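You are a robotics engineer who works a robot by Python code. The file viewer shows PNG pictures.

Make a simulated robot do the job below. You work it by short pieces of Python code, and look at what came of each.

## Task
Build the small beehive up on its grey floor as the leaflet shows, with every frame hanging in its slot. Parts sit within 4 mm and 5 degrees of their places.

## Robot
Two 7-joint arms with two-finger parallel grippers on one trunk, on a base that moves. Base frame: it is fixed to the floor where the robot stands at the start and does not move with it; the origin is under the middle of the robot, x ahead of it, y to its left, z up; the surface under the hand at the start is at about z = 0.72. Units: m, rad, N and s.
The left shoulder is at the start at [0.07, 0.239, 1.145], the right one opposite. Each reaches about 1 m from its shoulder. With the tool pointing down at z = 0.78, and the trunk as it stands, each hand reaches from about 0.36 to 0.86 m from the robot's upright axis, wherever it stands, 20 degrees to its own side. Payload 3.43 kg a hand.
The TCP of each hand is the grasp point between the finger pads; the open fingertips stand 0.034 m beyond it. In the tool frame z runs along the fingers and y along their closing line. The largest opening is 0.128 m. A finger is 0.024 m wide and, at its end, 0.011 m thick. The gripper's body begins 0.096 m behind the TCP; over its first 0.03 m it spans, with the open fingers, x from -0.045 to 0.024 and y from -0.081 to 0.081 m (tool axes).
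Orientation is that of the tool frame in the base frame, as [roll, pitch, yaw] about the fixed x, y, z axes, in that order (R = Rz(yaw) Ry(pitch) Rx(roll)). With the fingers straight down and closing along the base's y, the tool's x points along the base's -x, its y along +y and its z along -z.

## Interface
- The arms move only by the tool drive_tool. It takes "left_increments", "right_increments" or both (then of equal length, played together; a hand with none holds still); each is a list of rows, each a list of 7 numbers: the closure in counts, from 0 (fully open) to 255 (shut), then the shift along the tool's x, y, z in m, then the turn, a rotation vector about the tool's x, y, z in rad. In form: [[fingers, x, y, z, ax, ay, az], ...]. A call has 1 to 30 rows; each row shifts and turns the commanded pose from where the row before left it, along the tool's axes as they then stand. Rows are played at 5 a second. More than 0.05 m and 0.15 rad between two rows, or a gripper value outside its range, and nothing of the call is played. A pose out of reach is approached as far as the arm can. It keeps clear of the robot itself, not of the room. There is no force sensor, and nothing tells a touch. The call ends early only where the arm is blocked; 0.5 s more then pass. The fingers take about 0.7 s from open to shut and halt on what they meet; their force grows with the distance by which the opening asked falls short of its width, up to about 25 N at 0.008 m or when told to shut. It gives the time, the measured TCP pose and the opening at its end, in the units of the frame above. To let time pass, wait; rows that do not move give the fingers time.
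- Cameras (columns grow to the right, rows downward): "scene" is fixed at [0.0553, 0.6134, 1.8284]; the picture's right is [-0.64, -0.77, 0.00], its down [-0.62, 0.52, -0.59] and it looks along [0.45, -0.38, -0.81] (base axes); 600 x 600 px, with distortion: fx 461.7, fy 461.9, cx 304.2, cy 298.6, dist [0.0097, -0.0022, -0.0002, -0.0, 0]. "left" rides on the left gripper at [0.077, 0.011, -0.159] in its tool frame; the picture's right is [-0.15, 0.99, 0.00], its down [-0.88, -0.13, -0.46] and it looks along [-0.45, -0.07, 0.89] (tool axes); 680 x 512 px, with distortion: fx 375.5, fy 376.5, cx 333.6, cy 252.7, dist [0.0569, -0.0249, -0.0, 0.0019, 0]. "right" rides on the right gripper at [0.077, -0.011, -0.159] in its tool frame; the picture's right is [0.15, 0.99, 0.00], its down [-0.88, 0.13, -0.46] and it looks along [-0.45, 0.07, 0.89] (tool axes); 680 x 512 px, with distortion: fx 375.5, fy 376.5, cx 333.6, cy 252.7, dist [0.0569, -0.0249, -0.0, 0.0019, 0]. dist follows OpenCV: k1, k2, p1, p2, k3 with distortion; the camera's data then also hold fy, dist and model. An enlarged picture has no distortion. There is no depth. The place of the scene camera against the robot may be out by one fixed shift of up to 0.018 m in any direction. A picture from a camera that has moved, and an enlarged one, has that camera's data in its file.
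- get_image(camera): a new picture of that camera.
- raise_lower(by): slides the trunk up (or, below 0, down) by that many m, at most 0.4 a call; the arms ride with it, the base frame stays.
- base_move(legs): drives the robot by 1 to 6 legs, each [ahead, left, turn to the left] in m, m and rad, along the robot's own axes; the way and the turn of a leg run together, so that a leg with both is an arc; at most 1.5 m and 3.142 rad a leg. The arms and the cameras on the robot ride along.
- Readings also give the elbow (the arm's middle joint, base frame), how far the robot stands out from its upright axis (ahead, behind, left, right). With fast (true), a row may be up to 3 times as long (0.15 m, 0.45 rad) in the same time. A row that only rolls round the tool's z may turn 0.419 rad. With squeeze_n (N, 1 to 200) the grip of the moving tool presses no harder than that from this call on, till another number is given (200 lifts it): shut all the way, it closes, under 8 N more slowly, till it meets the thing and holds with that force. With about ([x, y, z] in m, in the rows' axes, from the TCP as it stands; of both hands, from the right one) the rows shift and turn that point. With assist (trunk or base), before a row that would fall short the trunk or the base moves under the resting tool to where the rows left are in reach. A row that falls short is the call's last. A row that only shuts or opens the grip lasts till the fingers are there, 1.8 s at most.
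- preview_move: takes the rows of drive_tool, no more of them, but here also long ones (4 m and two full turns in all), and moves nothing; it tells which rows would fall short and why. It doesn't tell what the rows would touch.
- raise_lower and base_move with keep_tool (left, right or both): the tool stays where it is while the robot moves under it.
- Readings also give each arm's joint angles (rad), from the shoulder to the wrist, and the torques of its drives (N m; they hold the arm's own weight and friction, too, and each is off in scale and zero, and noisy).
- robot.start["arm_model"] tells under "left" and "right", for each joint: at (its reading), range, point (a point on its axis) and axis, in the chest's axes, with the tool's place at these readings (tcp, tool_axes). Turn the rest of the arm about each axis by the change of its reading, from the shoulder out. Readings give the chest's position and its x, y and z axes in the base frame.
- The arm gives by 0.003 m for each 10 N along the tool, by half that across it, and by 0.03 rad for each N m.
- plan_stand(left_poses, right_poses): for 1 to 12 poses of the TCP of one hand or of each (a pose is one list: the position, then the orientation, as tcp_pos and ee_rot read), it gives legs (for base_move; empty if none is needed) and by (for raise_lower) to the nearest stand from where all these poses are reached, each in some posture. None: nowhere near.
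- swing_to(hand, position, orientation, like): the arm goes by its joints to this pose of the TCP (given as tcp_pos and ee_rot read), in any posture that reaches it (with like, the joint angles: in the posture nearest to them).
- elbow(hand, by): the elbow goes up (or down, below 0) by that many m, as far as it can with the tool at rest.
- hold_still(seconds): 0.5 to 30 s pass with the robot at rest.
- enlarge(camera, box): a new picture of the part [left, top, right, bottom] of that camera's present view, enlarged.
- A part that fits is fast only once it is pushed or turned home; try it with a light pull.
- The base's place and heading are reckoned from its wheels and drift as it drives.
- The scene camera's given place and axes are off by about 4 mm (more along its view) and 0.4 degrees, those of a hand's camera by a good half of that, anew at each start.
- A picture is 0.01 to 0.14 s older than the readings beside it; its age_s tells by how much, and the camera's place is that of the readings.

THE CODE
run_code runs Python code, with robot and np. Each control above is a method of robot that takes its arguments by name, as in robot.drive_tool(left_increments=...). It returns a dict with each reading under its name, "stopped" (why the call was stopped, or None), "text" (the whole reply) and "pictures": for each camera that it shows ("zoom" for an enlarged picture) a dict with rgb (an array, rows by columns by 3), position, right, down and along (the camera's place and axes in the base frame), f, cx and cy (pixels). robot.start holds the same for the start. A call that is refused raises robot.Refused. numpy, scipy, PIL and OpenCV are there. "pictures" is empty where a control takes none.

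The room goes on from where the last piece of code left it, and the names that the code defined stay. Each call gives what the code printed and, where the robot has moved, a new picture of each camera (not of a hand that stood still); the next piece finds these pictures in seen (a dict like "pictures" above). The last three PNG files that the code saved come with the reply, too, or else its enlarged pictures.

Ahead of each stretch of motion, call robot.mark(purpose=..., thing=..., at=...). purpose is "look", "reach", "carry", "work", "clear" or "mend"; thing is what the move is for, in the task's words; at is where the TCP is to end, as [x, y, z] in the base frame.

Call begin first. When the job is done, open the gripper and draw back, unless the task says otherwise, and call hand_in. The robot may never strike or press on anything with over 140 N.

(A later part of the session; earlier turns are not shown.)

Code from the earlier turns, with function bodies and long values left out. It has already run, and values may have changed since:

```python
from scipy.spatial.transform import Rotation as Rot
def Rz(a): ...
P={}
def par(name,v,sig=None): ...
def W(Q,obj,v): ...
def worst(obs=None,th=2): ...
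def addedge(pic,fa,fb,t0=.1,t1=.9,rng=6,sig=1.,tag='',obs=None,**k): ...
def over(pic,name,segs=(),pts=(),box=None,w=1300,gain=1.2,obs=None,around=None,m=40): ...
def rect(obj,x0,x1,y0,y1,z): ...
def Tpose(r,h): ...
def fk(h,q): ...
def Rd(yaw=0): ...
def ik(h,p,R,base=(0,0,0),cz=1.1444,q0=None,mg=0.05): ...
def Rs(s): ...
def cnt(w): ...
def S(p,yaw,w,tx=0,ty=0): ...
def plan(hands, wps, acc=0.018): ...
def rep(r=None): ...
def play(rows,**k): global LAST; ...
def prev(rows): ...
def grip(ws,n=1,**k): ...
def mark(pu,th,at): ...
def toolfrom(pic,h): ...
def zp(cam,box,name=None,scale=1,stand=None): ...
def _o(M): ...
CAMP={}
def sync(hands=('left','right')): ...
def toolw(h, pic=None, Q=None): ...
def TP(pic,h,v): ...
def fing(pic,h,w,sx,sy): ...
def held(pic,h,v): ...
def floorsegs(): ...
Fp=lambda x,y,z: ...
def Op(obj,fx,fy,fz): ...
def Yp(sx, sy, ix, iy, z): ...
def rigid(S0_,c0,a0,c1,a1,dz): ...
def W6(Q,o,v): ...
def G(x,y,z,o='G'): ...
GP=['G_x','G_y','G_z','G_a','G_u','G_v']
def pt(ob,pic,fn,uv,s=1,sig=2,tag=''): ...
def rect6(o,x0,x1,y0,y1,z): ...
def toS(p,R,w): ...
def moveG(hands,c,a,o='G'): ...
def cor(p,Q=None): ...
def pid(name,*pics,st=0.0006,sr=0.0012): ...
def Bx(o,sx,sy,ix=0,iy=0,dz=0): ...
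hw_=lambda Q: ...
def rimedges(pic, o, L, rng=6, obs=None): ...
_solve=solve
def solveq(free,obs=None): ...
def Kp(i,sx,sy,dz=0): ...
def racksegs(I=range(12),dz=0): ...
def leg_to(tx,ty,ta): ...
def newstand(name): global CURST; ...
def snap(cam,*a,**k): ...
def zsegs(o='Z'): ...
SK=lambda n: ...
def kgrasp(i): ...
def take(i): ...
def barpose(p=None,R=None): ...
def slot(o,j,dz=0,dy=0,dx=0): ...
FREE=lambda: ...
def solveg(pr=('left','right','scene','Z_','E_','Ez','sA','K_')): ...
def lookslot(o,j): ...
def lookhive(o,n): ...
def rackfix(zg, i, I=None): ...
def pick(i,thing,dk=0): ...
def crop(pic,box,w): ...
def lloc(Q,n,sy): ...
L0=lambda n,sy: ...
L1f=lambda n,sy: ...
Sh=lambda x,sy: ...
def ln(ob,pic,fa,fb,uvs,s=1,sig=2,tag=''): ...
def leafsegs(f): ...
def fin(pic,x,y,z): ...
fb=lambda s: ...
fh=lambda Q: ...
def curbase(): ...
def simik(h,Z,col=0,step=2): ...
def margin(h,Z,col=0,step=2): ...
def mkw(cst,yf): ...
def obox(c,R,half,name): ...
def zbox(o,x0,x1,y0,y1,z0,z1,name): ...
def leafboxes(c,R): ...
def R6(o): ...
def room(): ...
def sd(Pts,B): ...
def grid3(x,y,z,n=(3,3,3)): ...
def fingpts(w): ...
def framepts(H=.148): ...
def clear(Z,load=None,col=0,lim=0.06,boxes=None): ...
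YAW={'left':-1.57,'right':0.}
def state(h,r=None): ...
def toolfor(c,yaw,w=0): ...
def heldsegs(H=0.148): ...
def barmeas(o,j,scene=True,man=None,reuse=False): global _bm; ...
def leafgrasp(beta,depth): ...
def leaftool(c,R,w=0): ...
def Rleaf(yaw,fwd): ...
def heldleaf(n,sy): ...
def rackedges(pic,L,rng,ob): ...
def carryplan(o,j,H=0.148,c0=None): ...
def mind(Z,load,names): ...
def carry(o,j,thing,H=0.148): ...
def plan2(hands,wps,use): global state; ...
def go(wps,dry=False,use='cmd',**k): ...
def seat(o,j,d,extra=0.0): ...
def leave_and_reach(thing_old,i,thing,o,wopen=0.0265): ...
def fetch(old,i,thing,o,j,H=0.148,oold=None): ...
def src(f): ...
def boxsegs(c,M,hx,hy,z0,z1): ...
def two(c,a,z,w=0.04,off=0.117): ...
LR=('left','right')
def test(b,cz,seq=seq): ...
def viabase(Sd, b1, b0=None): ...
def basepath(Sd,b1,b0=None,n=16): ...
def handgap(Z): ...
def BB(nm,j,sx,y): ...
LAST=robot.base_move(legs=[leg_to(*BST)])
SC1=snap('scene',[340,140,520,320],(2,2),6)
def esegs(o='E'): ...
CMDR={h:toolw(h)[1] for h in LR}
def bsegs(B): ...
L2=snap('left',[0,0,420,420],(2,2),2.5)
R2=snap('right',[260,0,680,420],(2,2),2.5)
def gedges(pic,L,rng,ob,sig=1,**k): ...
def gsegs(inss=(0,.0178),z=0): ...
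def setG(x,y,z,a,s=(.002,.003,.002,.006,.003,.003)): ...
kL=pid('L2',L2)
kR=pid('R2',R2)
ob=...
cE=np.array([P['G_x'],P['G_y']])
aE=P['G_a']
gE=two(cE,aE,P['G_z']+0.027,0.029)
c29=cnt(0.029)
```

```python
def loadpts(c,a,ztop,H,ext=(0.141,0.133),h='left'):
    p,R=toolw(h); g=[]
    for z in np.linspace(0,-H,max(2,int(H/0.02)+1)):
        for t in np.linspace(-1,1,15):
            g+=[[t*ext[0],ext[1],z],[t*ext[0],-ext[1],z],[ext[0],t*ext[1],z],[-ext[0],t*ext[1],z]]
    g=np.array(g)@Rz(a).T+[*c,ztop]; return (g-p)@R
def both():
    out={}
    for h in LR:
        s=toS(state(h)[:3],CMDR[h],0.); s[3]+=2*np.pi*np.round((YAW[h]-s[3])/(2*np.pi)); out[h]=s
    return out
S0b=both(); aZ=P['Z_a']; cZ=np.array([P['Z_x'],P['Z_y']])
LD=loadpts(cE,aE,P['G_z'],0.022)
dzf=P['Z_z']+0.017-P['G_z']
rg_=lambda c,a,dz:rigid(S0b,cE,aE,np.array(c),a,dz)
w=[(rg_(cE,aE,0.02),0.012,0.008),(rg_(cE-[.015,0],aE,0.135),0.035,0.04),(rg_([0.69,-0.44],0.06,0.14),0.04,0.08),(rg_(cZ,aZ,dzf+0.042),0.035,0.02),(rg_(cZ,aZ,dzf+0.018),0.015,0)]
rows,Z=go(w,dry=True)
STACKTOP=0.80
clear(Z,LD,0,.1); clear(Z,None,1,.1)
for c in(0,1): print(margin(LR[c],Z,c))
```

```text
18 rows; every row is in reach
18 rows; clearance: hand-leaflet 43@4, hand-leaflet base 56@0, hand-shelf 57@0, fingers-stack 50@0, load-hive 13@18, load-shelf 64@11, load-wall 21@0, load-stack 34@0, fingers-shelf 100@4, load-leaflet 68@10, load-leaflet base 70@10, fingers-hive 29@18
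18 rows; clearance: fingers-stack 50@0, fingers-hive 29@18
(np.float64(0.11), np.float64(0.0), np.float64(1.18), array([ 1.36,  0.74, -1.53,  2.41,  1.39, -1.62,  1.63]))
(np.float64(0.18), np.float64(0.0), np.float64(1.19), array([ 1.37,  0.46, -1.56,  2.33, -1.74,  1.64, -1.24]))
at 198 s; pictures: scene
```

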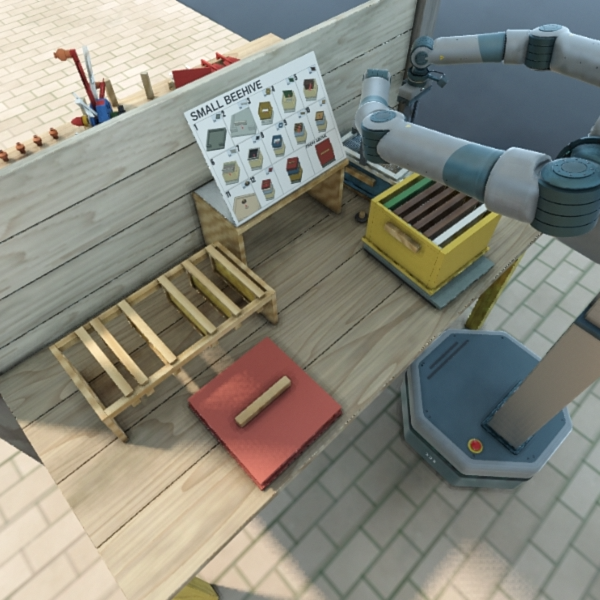

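```python
def perrow(Z,LD,name):
    B=[b for b in room() if b[3]==name][0]; return np.round([sd(LD@Rs(s[:7]).T+s[:3],B).min()*1000 for s in Z])
print(perrow(Z,LD,'hive'))
def inhand():
    # pose of the held part in each tool frame
    R0=Rot.from_rotvec([P['G_u'],P['G_v'],0]).as_matrix()@Rz(P['G_a']); c0=np.array([P['G_x'],P['G_y'],P['G_z']])
    return {h:(toolw(h)[1].T@(c0-toolw(h)[0]),toolw(h)[1].T@R0) for h in LR}
def predG(IH,s=(.002,.002,.002,.006,.01,.02)):
    cs=[toolw(h)[0]+toolw(h)[1]@IH[h][0] for h in LR]; c=np.mean(cs,0); dv=toolw('left')[0]-toolw('right')[0]
    setG(*c,np.arctan2(-dv[0],dv[1])+IH['da'],s); print('predicted',c.round(4),P['G_a'],'hands differ',((cs[0]-cs[1])*1000).round(1))
IH=inhand(); dv=toolw('left')[0]-toolw('right')[0]; IH['da']=P['G_a']-np.arctan2(-dv[0],dv[1])
tgt=rg_(cZ,aZ,dzf)['left']
mark('carry','excluder',tgt); go([(rg_(cE,aE,0.028),0.012,0)])
predG(IH); a=over(CAMP['left'],'a.png',gsegs(),w=900)
```

```text
[49. 49. 48. 45. 40. 40. 43. 44. 45. 46. 46. 45. 44. 42. 40. 39. 36. 24. 13.]
3 rows left err [-0.7 -0.2 -0.  -2.7  8.   0.7] w 0.0176
3 rows right err [-0.7 -0.4 -2.5 -2.7  0.4  2.5] w 0.0179
predicted [ 0.8891 -0.4679  0.8825] 0.12276069790490536 hands differ [-0.5  0.3  1.8]
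at 199 s; pictures: scene, right, left, a.png
```

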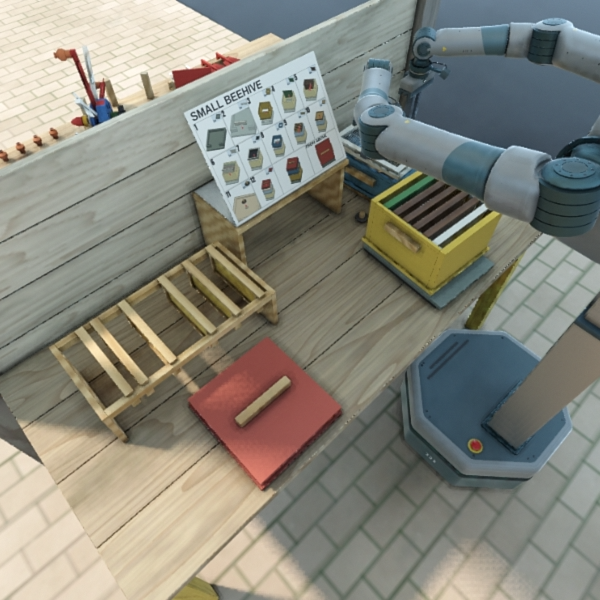

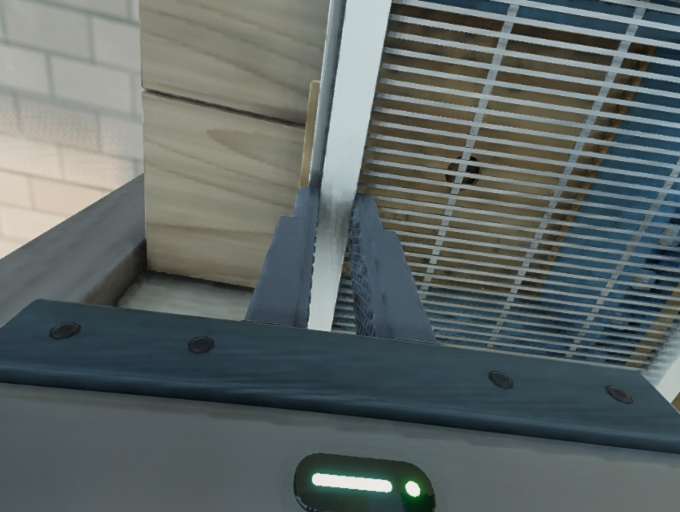

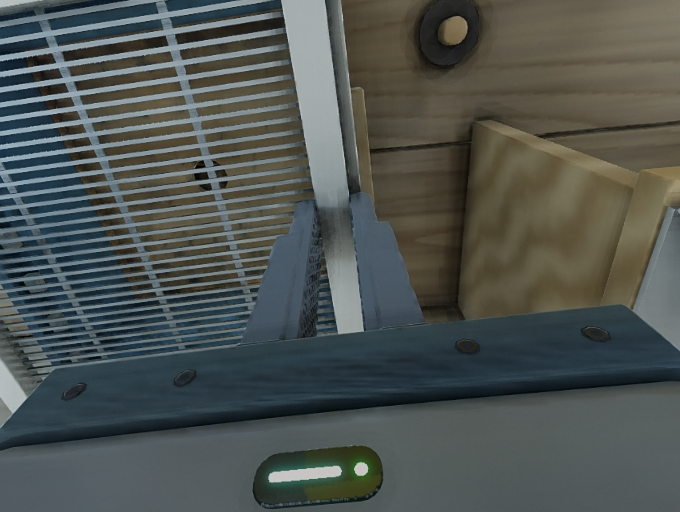

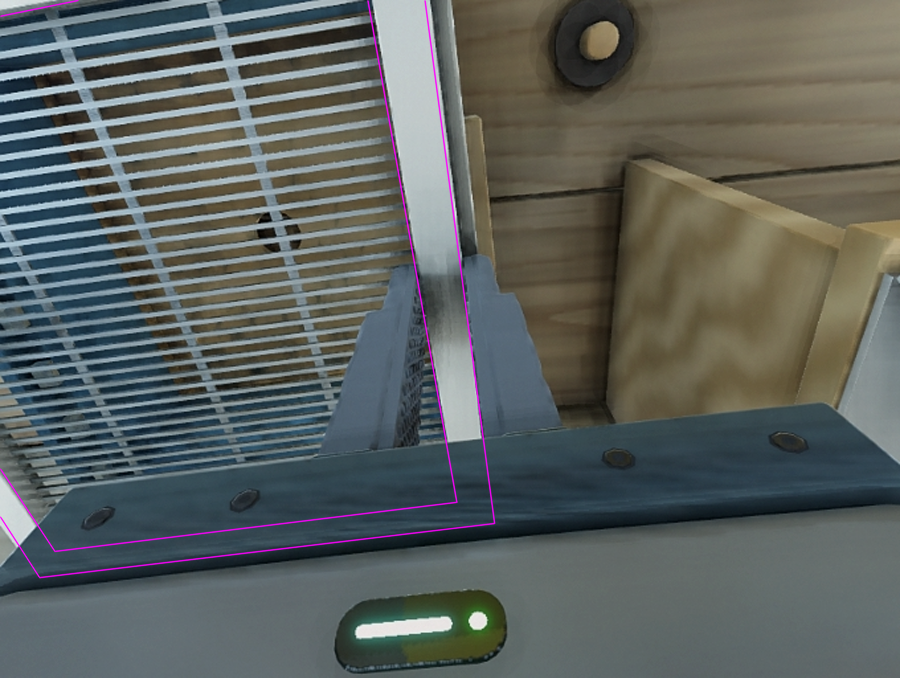

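```python
S1b=both(); rg1=lambda c,a,dz:rigid(S1b,cE,aE,np.array(c),a,dz-0.028)
w=[(rg1(cE-[.015,0],aE,0.135),0.035,0.04),(rg1([0.69,-0.44],0.06,0.14),0.04,0.08),(rg1(cZ,aZ,dzf+0.042),0.035,0.02),(rg1(cZ,aZ,dzf+0.018),0.015,0)]
go(w); predG(IH)
SC2=snap('scene',[340,120,520,300],(2,2),6); L3=snap('left',[0,0,480,420],(2,2),2.5); R3=snap('right',[200,0,680,420],(2,2),2.5)
sg=gsegs()+zsegs('Z')
over(L3,'a.png',sg,w=1000);over(R3,'b.png',sg,w=1000);over(SC2,'c.png',sg,w=1100,gain=1)
```

```text
17 rows left err [-0.6  0.8  0.4 -2.7 -5.6  2.8] w 0.0176
17 rows right err [-0.2  2.2  1.   2.8  4.1  3. ] w 0.0179
predicted [ 0.5426 -0.2916  0.962 ] -0.0011033818674470485 hands differ [-0.5 -1.5  2.1]
at 203 s; pictures: scene, right, left, a.png, b.png, c.png
```

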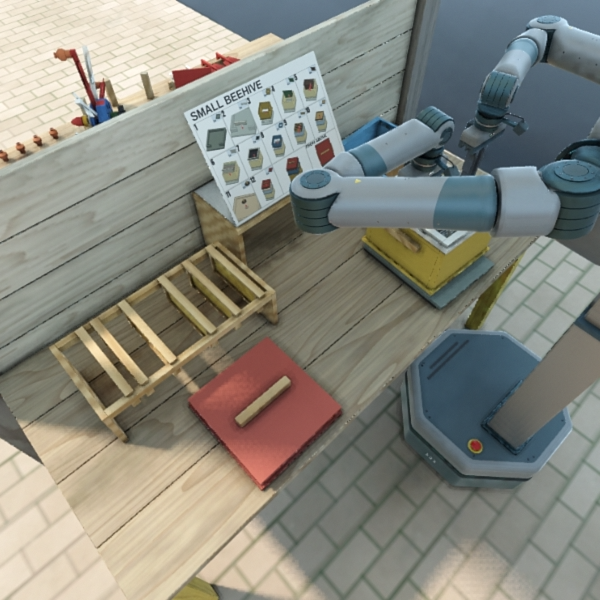

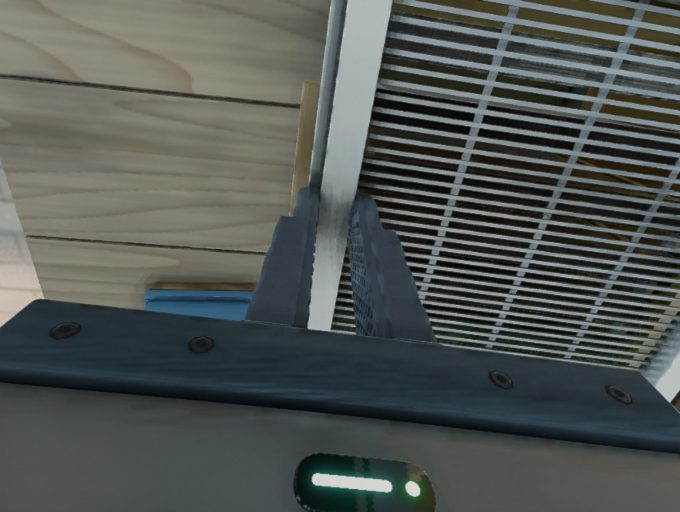

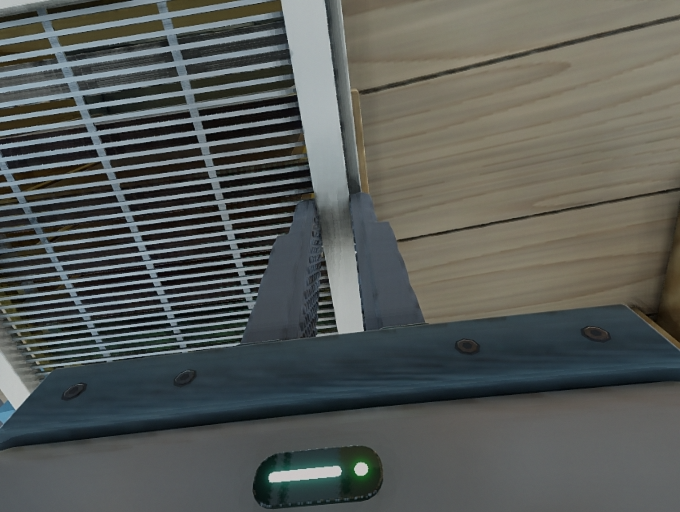

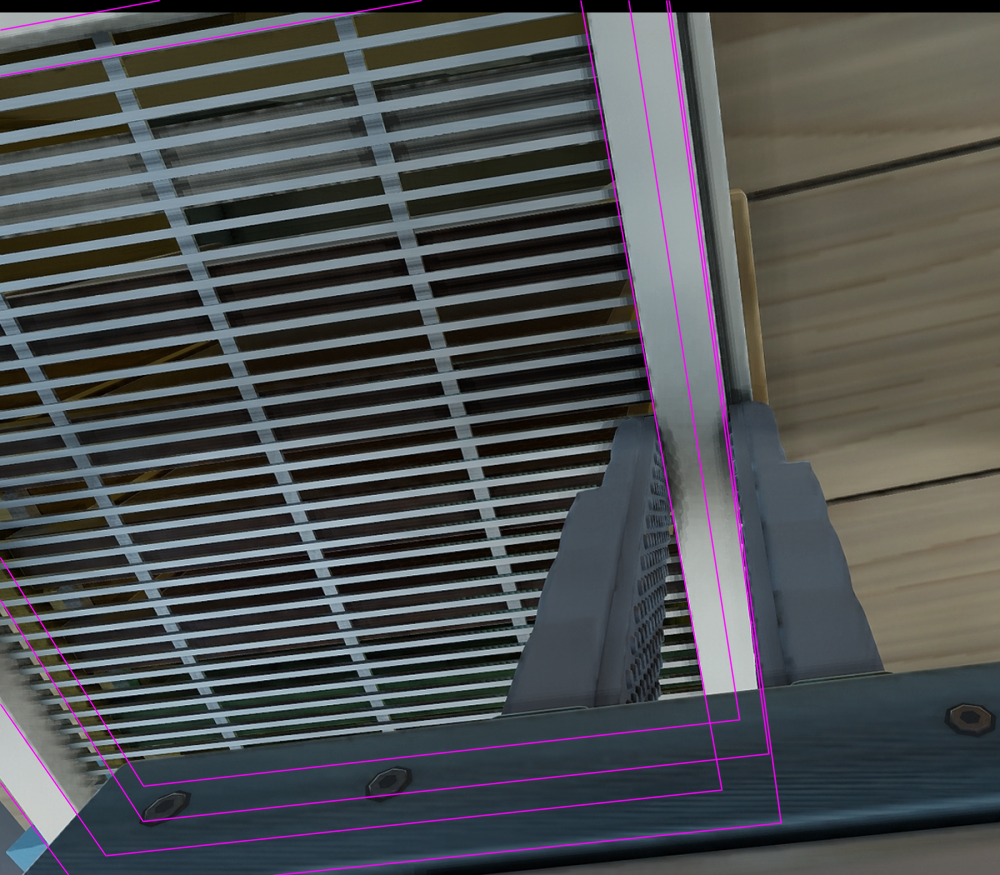

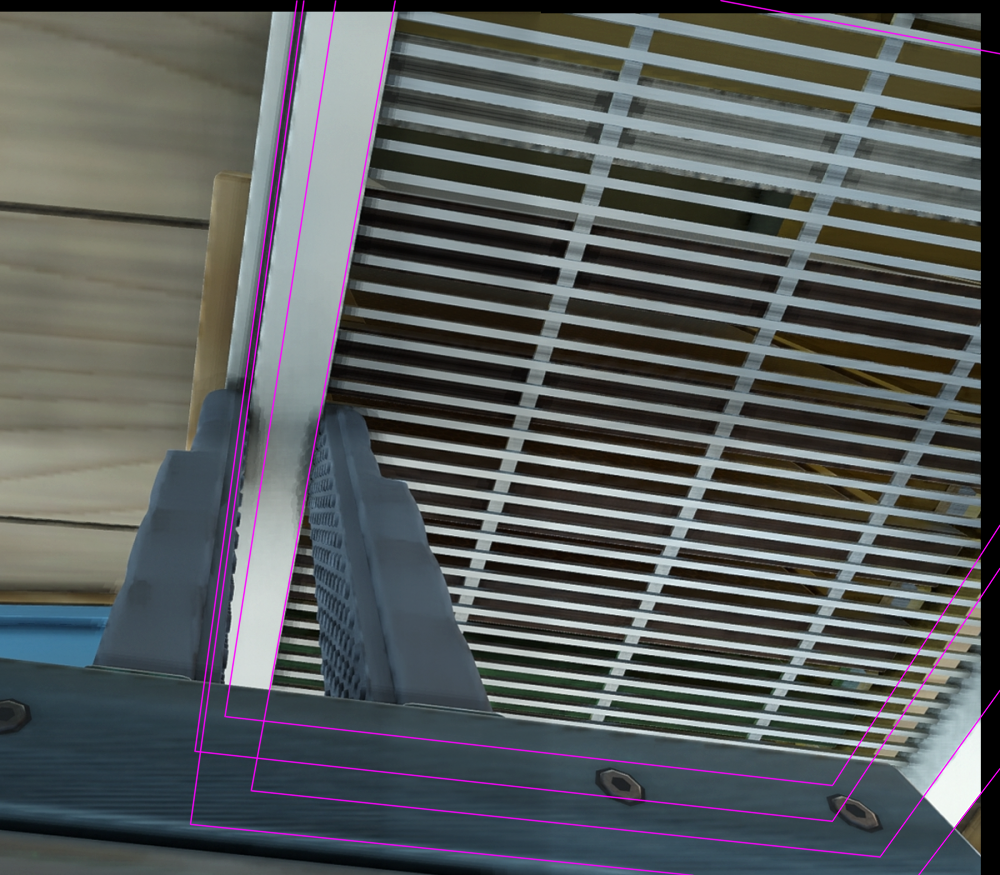

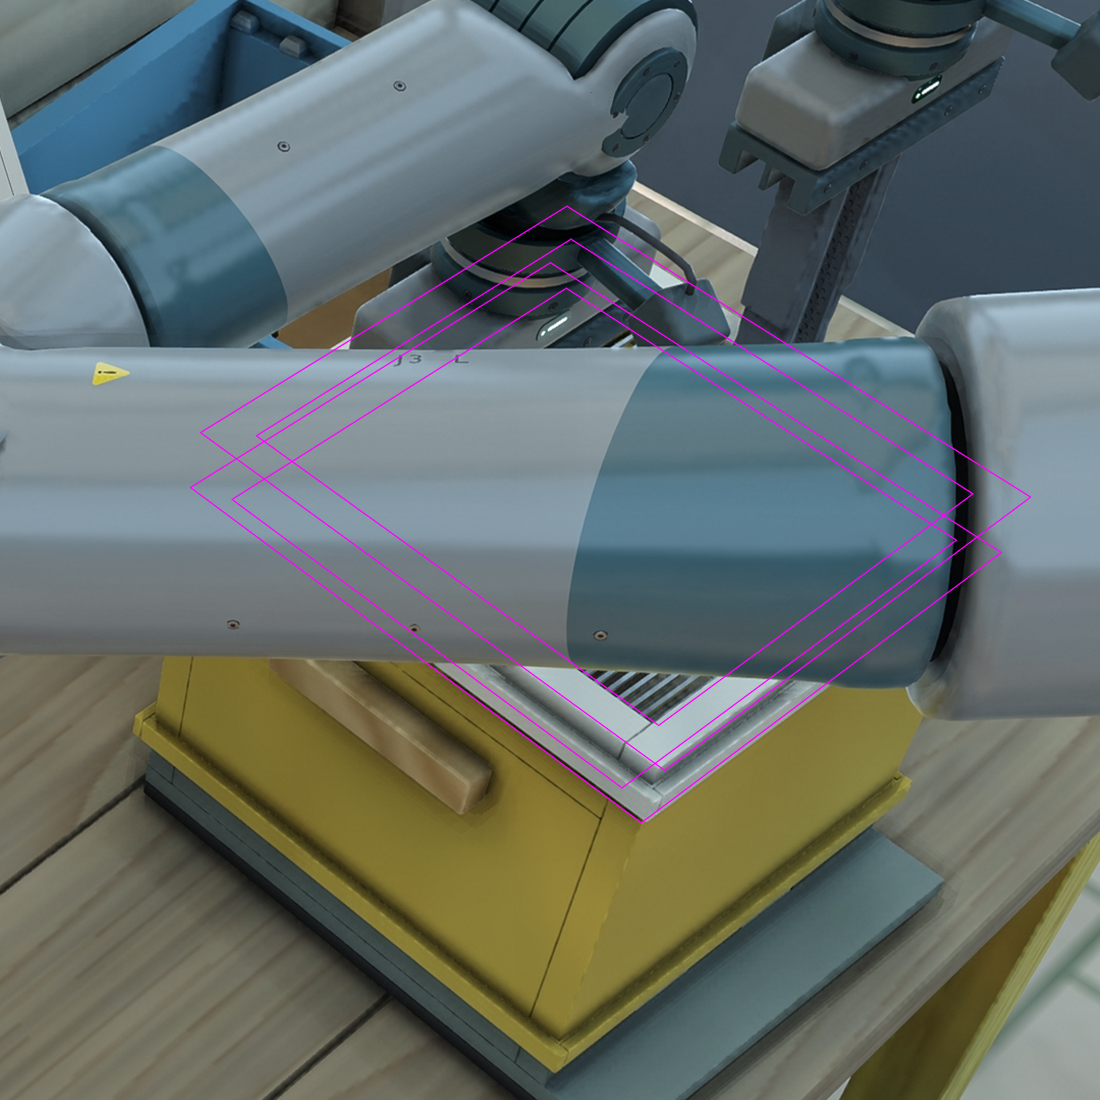

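```python
print([k for k in P if k.startswith('c')],[ (k,round(P[k],4)) for k in P if k.startswith('s') and '_' not in k])
v=over(SC1,'a.png',box=[220,420,520,720],w=900,gain=1.1); VS1=v
L3z=zp('left',[270,0,430,200],'b.png'); R3z=zp('right',[260,0,420,200],'c.png'); print(L3z['rgb'].shape)
```

```text
[] [('sk', np.float64(0.0067)), ('skh', np.float64(0.012)), ('skd', np.float64(0.007)), ('shw', np.float64(0.214)), ('shd', np.float64(0.2077))]
(513, 680, 3)
at 203 s; pictures: a.png, b.png, c.png
```

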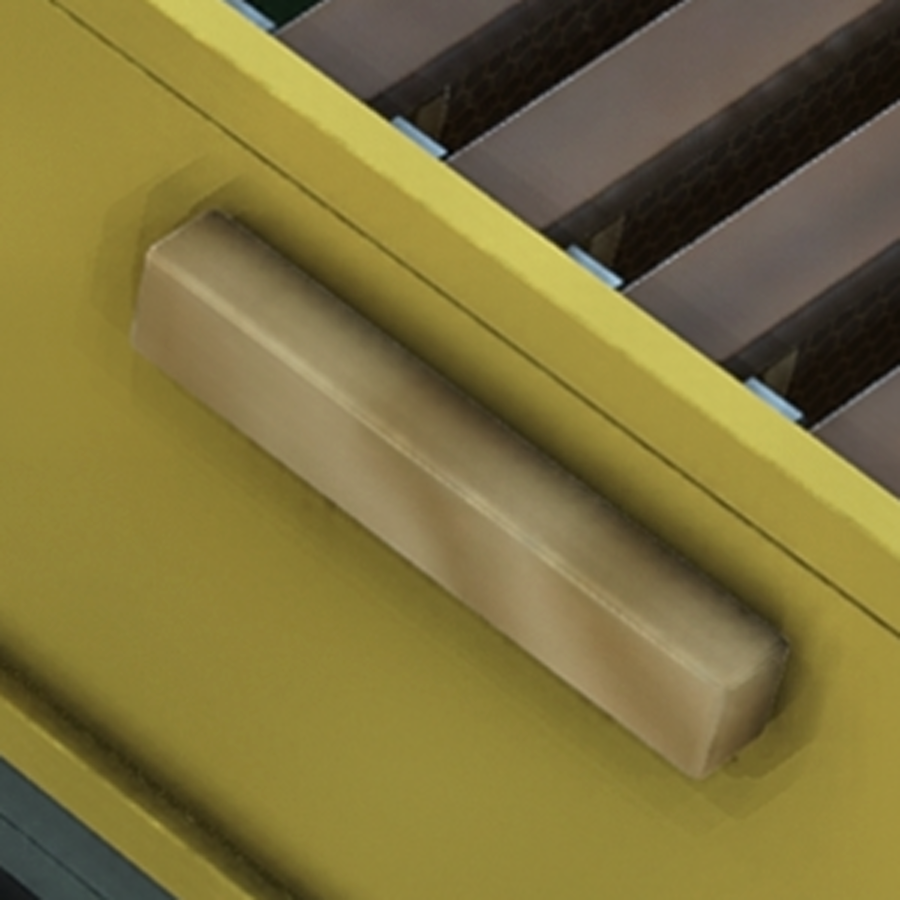

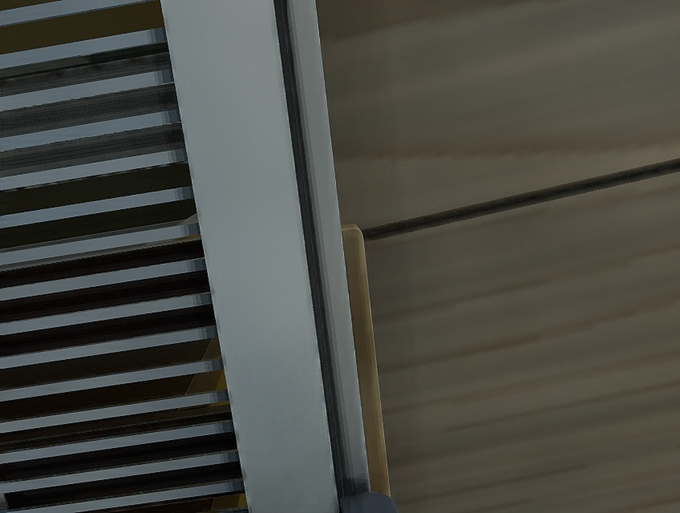

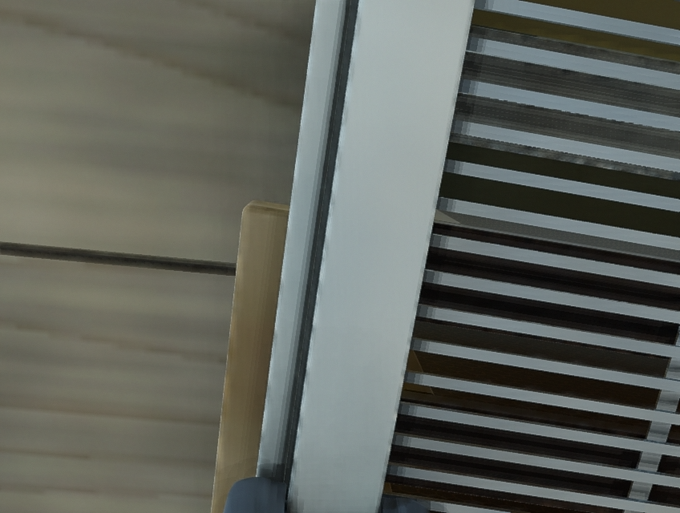

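```python
par('cl',.06,.01);par('co',.016,.005);par('cz',.03,.01);par('ct',.018,.005)
def Cl(o,sx,sy,out,bot): return lambda Q:W(Q,o,[sx*Q['cl'],sy*(Q['hy']+out*Q['co']),Q[o+'_z']-Q['cz']-bot*Q['ct']])
obC=[]
for a,uv in(((1,1,1,0),(147,253)),((1,1,1,1),(130,344)),((-1,1,1,1),(702,783)),((-1,1,1,0),(725,688)),((-1,1,0,0),(792,642)),((1,1,0,0),(218,207))): pt(obC,VS1,Cl('Z',*a),uv,1,4)
CK=['cl','co','cz','ct']; _solve(CK,obC); worst(obC)
def csegs(o):
    out=[]
    for sy in(-1,1):
        for bot in(0,1): out+=[(Cl(o,-1,sy,1,bot)(P),Cl(o,1,sy,1,bot)(P)),(Cl(o,-1,sy,0,bot)(P),Cl(o,-1,sy,1,bot)(P))]
    return out
sg=csegs('Z')+gsegs()
for j in range(6): sg+=rect('Z',0.08-0.036*j,0.10-0.036*j,-P['kl'],P['kl'],P['Z_z']-0.004)
over(VS1,'a.png',csegs('Z'),w=600);over(L3z,'b.png',sg,w=1000,gain=1.8);over(R3z,'c.png',sg,w=1000,gain=1.5)
```

```text
rms 0.39 cl=0.0595(0.3); co=0.0150(0.5); cz=0.0289(0.5); ct=0.0205(0.8)
at 203 s; pictures: a.png, b.png, c.png
```

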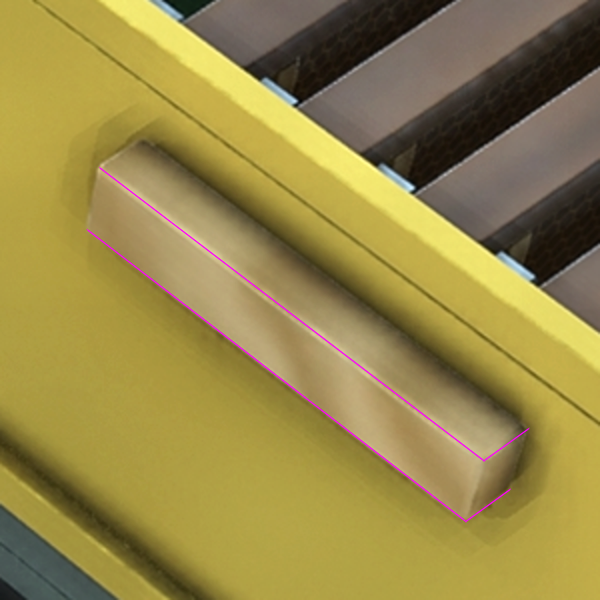

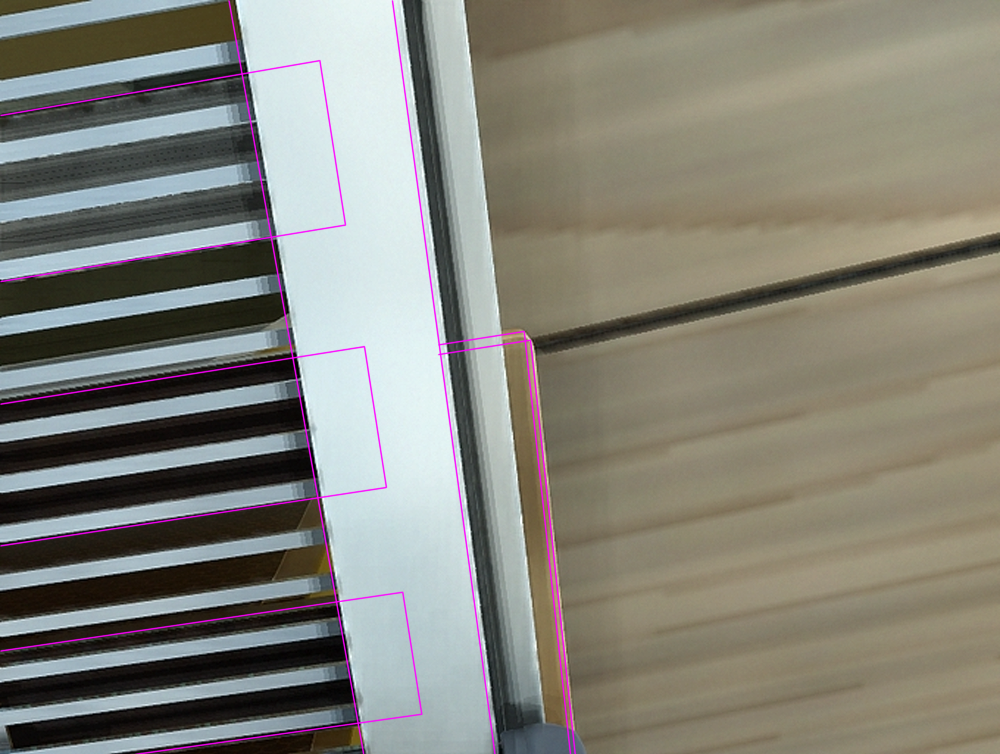

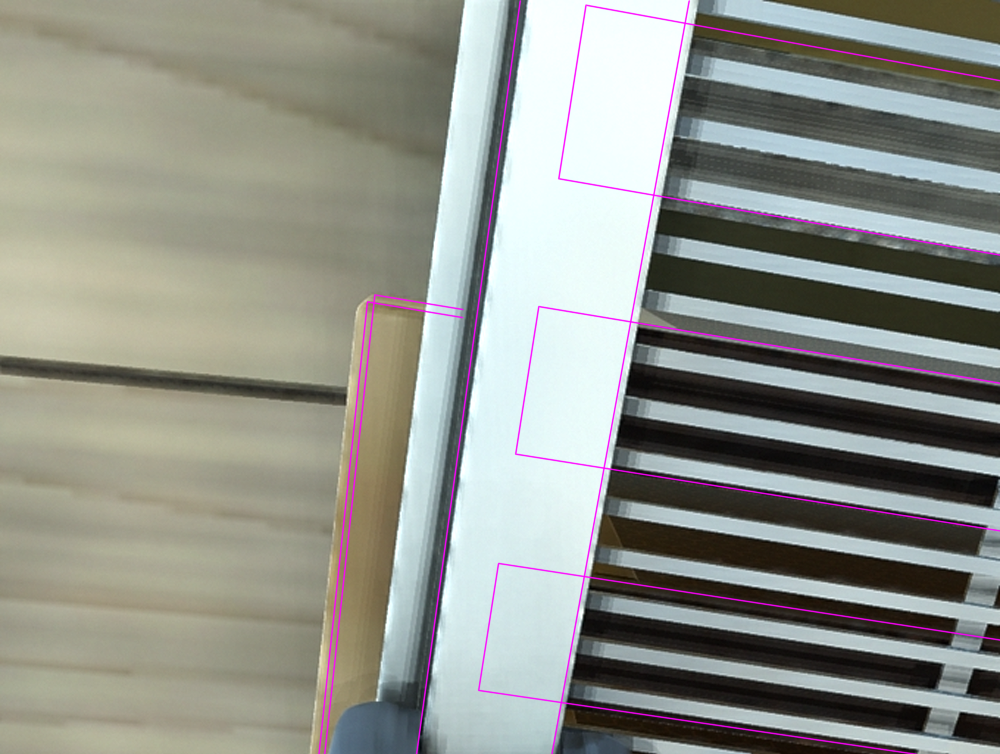

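```python
for k,s_ in zip(CK,(.0005,.0008,.001,.001)): par(k,P[k],s_)
def cleatedges(pic,o,sy,rng,ob,t1=.5):
    addedge(pic,Cl(o,-1,sy,1,0),Cl(o,1,sy,1,0),.04,t1,rng,1,'cleat out',ob)
    addedge(pic,Cl(o,-1,sy,0,1),Cl(o,-1,sy,1,1),.78 if sy>0 else .6,.9,rng,1.5,'cleat end',ob,n=5)
def report(o,zoff):
    M=Rz(P[o+'_a']).T; print('offset mm',(M@np.array([P['G_x']-P[o+'_x'],P['G_y']-P[o+'_y'],P['G_z']-P[o+'_z']-zoff])*1000).round(1),'yaw,u,v mrad',np.round(np.array([P['G_a']-P[o+'_a'],P['G_u'],P['G_v']])*1000,1))
predG(IH)
kL=pid('L3',L3,L3z,st=.001); kR=pid('R3',R3,R3z,st=.001); kS=pid('SC2',SC2,st=.0003,sr=.0001)
for rg in(9,4):
    ob=[]
    gedges(L3z,[('L',0,0,.18,.45),('L',.0178,0,.13,.45)],rg,ob); gedges(R3z,[('R',0,0,.18,.45),('R',.0178,0,.13,.45)],rg,ob)
    gedges(L3,[('L',0,0,.7,.9),('L',.0178,0,.7,.95),('R',0,0,.78,.92)],min(rg,5),ob); gedges(R3,[('R',0,0,.7,.9),('R',.0178,0,.7,.95),('L',0,0,.78,.92)],min(rg,5),ob)
    gedges(L3,[('F',.0178,0,.47,.58)],min(rg,5),ob,2)
    cleatedges(L3z,'Z',1,rg,ob); cleatedges(R3z,'Z',-1,rg,ob)
    gedges(SC2,[('F',.0178,0,.8,.97),('L',.0178,0,.03,.17),('F',0,0,.72,.97),('L',0,0,.03,.28)],min(rg,4),ob,1.2)
    solveq(GP+kL+kR+kS+CK,ob)
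worst(ob); report('Z',0.017); print([round(P[k]*1000,1) for k in kL+kR])
sg=csegs('Z')+gsegs()
over(L3z,'a.png',sg,w=900,gain=1.5,obs=ob);over(R3z,'b.png',sg,w=900,gain=1.2,obs=ob);over(SC2,'c.png',sg+zsegs('Z'),w=900,gain=1,obs=ob,box=[420,580,860,900])
```

```text
predicted [ 0.5426 -0.2916  0.962 ] -0.0011033818674470485 hands differ [-0.5 -1.5  2.1]
no edge left GL0
no edge right GR0
no edge scene GF0.0178
no edge scene GF0
rms 0.72 G_x=0.5423; G_y=-0.2906; G_z=0.9618; G_a=-0.0057; G_u=0.0015; G_v=0.0055; cl=0.0592; co=0.0161; cz=0.0288; ct=0.0204
no edge left GL0
no edge right GR0
no edge scene GF0.0178
rms 0.55 G_x=0.5431; G_y=-0.2905; G_z=0.9618; G_a=-0.0059; G_u=0.0022; G_v=0.0082; cl=0.0589; co=0.0161; cz=0.0287; ct=0.0203
offset mm [-1.2  2.3 17.9] yaw,u,v mrad [-3.   2.2  8.2]
[np.float64(0.0), np.float64(-0.2), np.float64(0.6), np.float64(0.1), np.float64(-0.5), np.float64(1.1), np.float64(-0.3), np.float64(0.2), np.float64(0.6), np.float64(0.2), np.float64(-0.5), np.float64(-0.8)]
at 203 s; pictures: a.png, b.png, c.png
```

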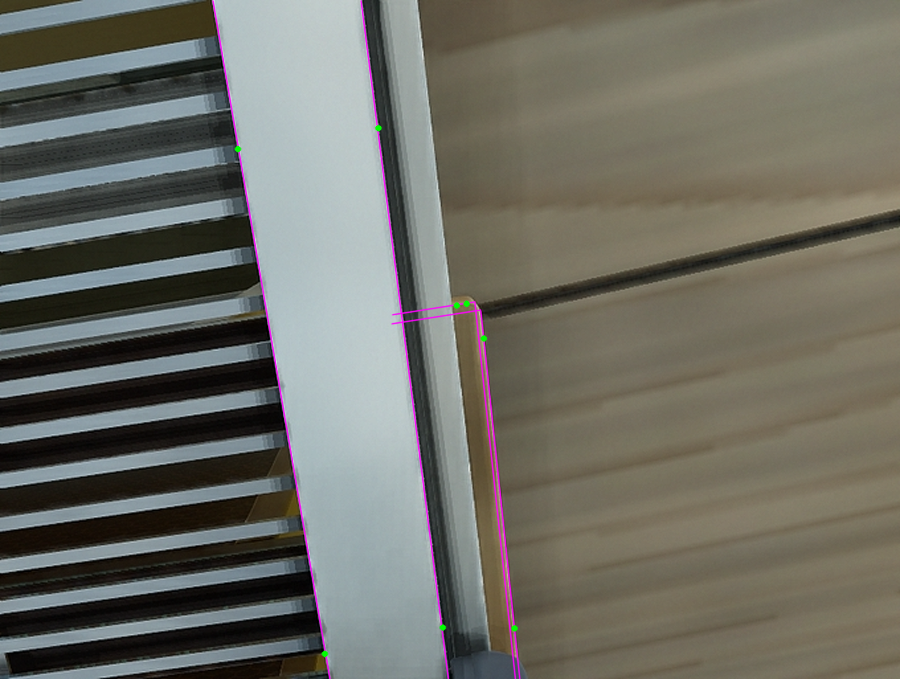

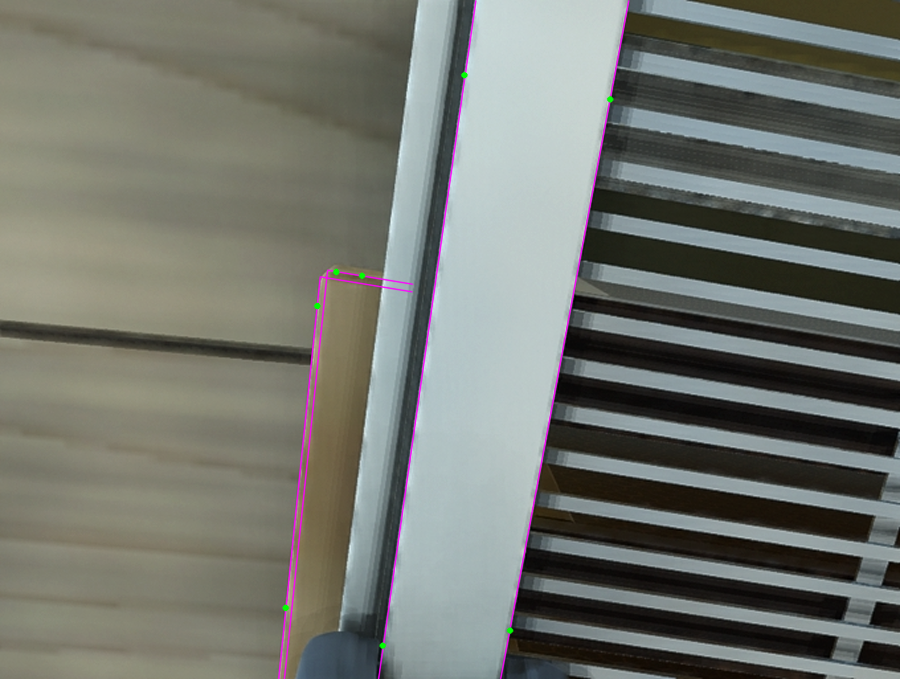

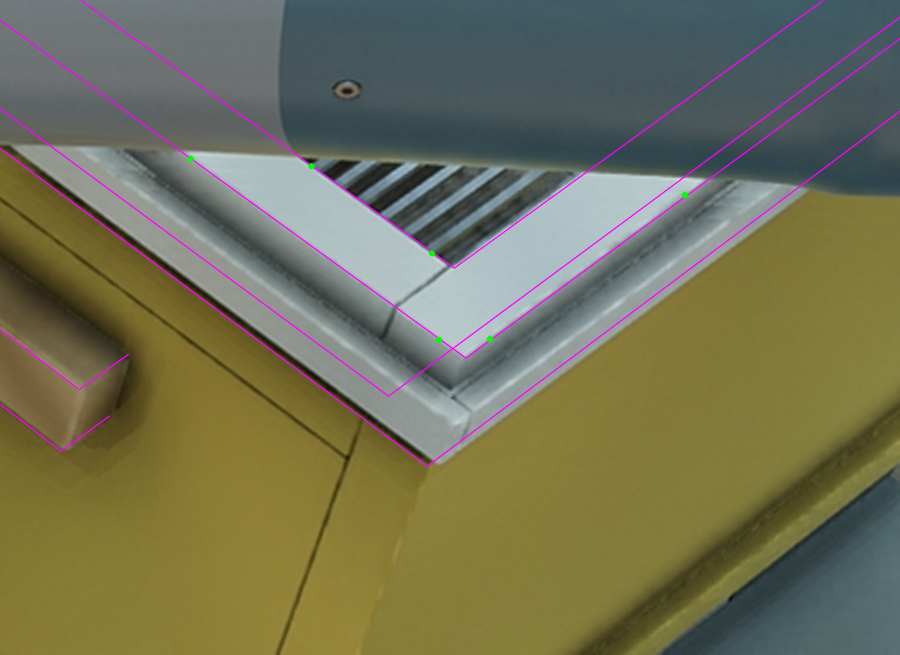

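```python
def shiftboth(dx,dy,dz,da=0,du=0,dv=0):
    c0=np.array([P['G_x'],P['G_y'],P['G_z']]); M=Rot.from_rotvec([du,dv,da]).as_matrix(); out={}
    for h in LR:
        s=toS(M@(state(h)[:3]-c0)+c0+[dx,dy,dz],M@CMDR[h],0.); s[3]+=2*np.pi*np.round((YAW[h]-s[3])/(2*np.pi)); out[h]=s
    return out
IH=inhand(); dv=toolw('left')[0]-toolw('right')[0]; IH['da']=P['G_a']-np.arctan2(-dv[0],dv[1])
mark('carry','excluder',tgt)
go([(shiftboth(.0014,-.0021,-.007,.0015,0,-.005),0.004,0.002),(shiftboth(.0014,-.0021,-.018,.0015,0,-.005),0.004,0)])
predG(IH); report('Z',0.017)
SC3=snap('scene',[340,120,520,300],(2,2),6); L4=snap('left',[0,0,480,420],(2,2),2.5); R4=snap('right',[200,0,680,420],(2,2),2.5)
sg=gsegs()+csegs('Z')
over(L4,'a.png',sg,w=900);over(R4,'b.png',sg,w=900);over(SC3,'c.png',sg,w=900,gain=1,box=[420,580,860,900])
```

```text
5 rows left err [-2.  -0.2 -1.4 -3.3  0.2  4.2] w 0.0176
5 rows right err [-0.5 -0.8  0.4  1.3 -1.4  4.9] w 0.0179
predicted [ 0.5432 -0.2931  0.9428] 0.0018319234628594592 hands differ [-1.7  0.8 -1.8]
offset mm [-1.1 -0.3 -1.1] yaw,u,v mrad [4.7 0.  0. ]
at 205 s; pictures: scene, right, left, a.png, b.png, c.png
```

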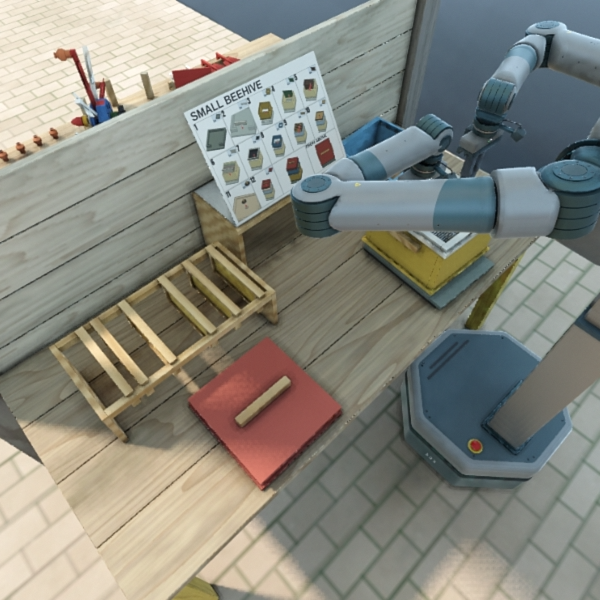

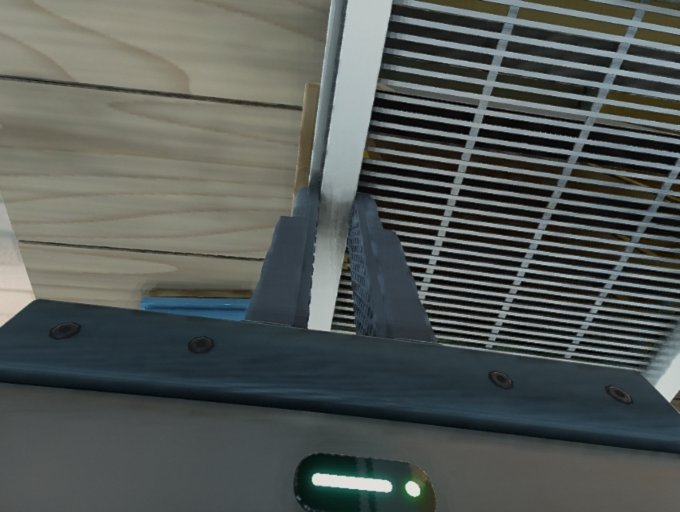

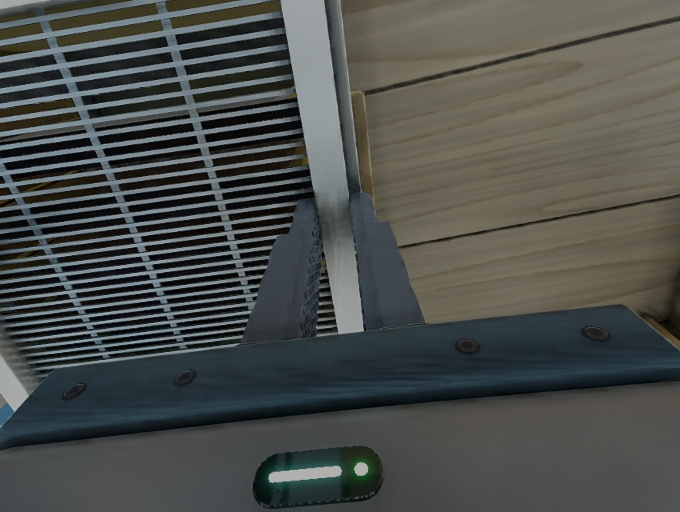

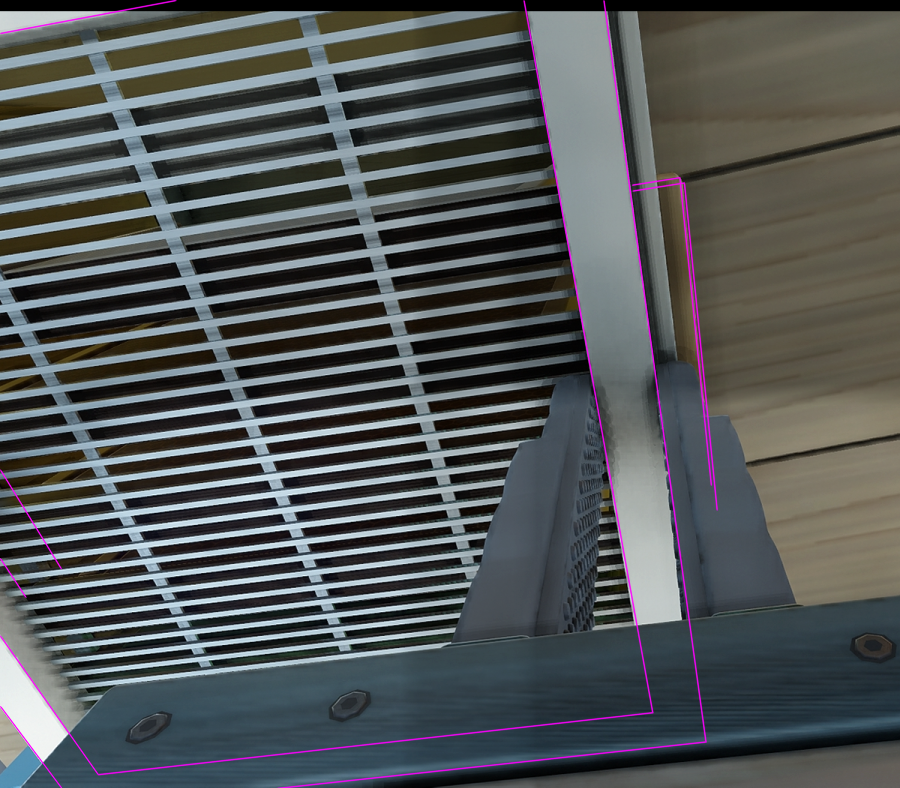

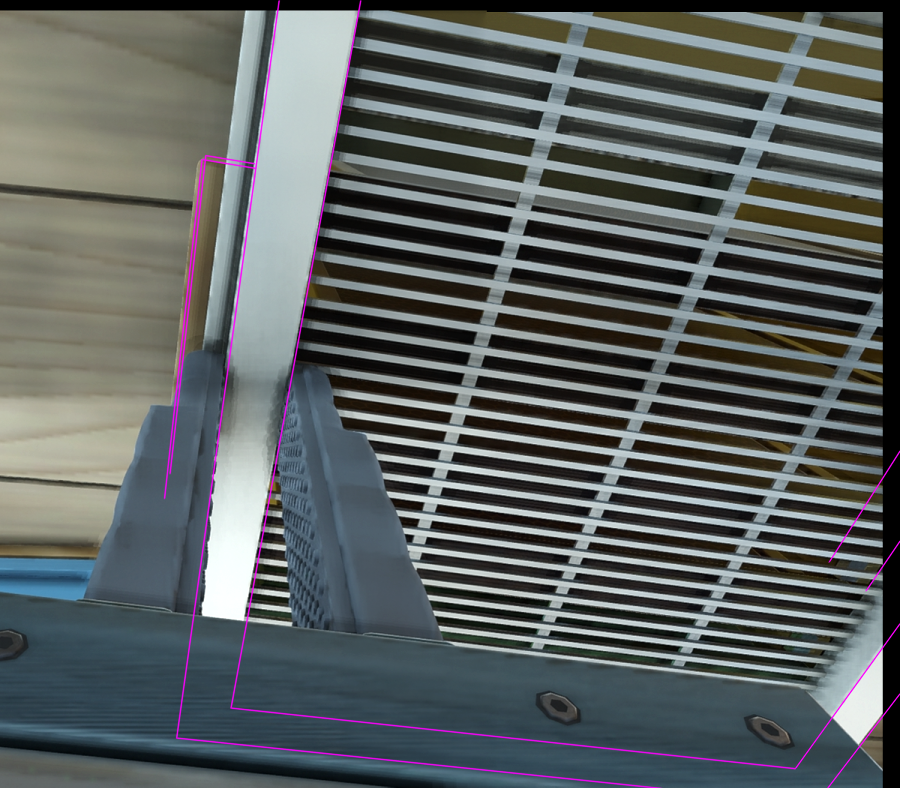

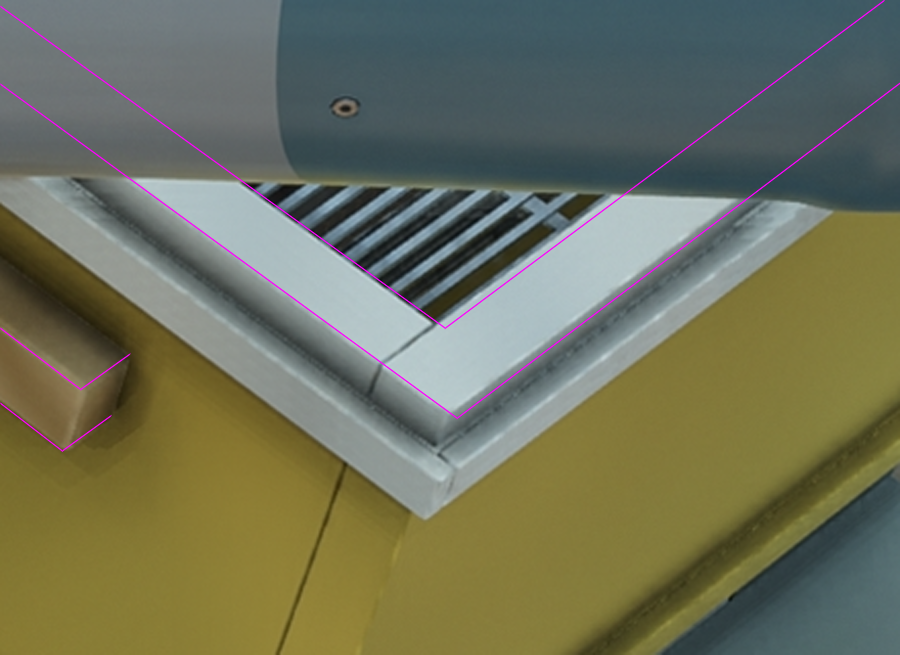

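```python
z0=[state(h)[2] for h in LR]; tq0=[LAST[h+'_joint torques'] for h in LR]
go([(shiftboth(0.0005,0,-.003),0.003,0)])
print([round((state(h)[2]-z)*1000,1) for h,z in zip(LR,z0)]); print(tq0,[LAST[h+'_joint torques'] for h in LR])
predG(IH); report('Z',0.017)
SC4=snap('scene',[340,120,520,300],(2,2),6); over(SC4,'c.png',gsegs(),w=900,gain=1,box=[420,580,860,900])
```

```text
2 rows left err [-0.5 -0.3  3.  -2.7  1.6  2.8] w 0.0176
2 rows right err [-0.6 -0.2  3.   0.9 -1.   2.8] w 0.0179
[np.float64(-0.0), np.float64(0.0)]
[[21.23, 0.41, 6.87, 0.91, -0.4, 0.56, 0.04], [20.33, 0.95, 9.32, 2.53, 0.37, -0.6, -0.17]] [[19.04, -0.05, 6.94, -0.26, -0.56, 0.77, 0.03], [17.3, 1.12, 6.79, 2.24, 0.35, -0.71, -0.1]]
predicted [ 0.5431 -0.2934  0.9428] 0.0013561720391181958 hands differ [-1.6  0.8 -2.1]
offset mm [-1.2 -0.5 -1.2] yaw,u,v mrad [4.2 0.  0. ]
at 206 s; pictures: scene, c.png
```

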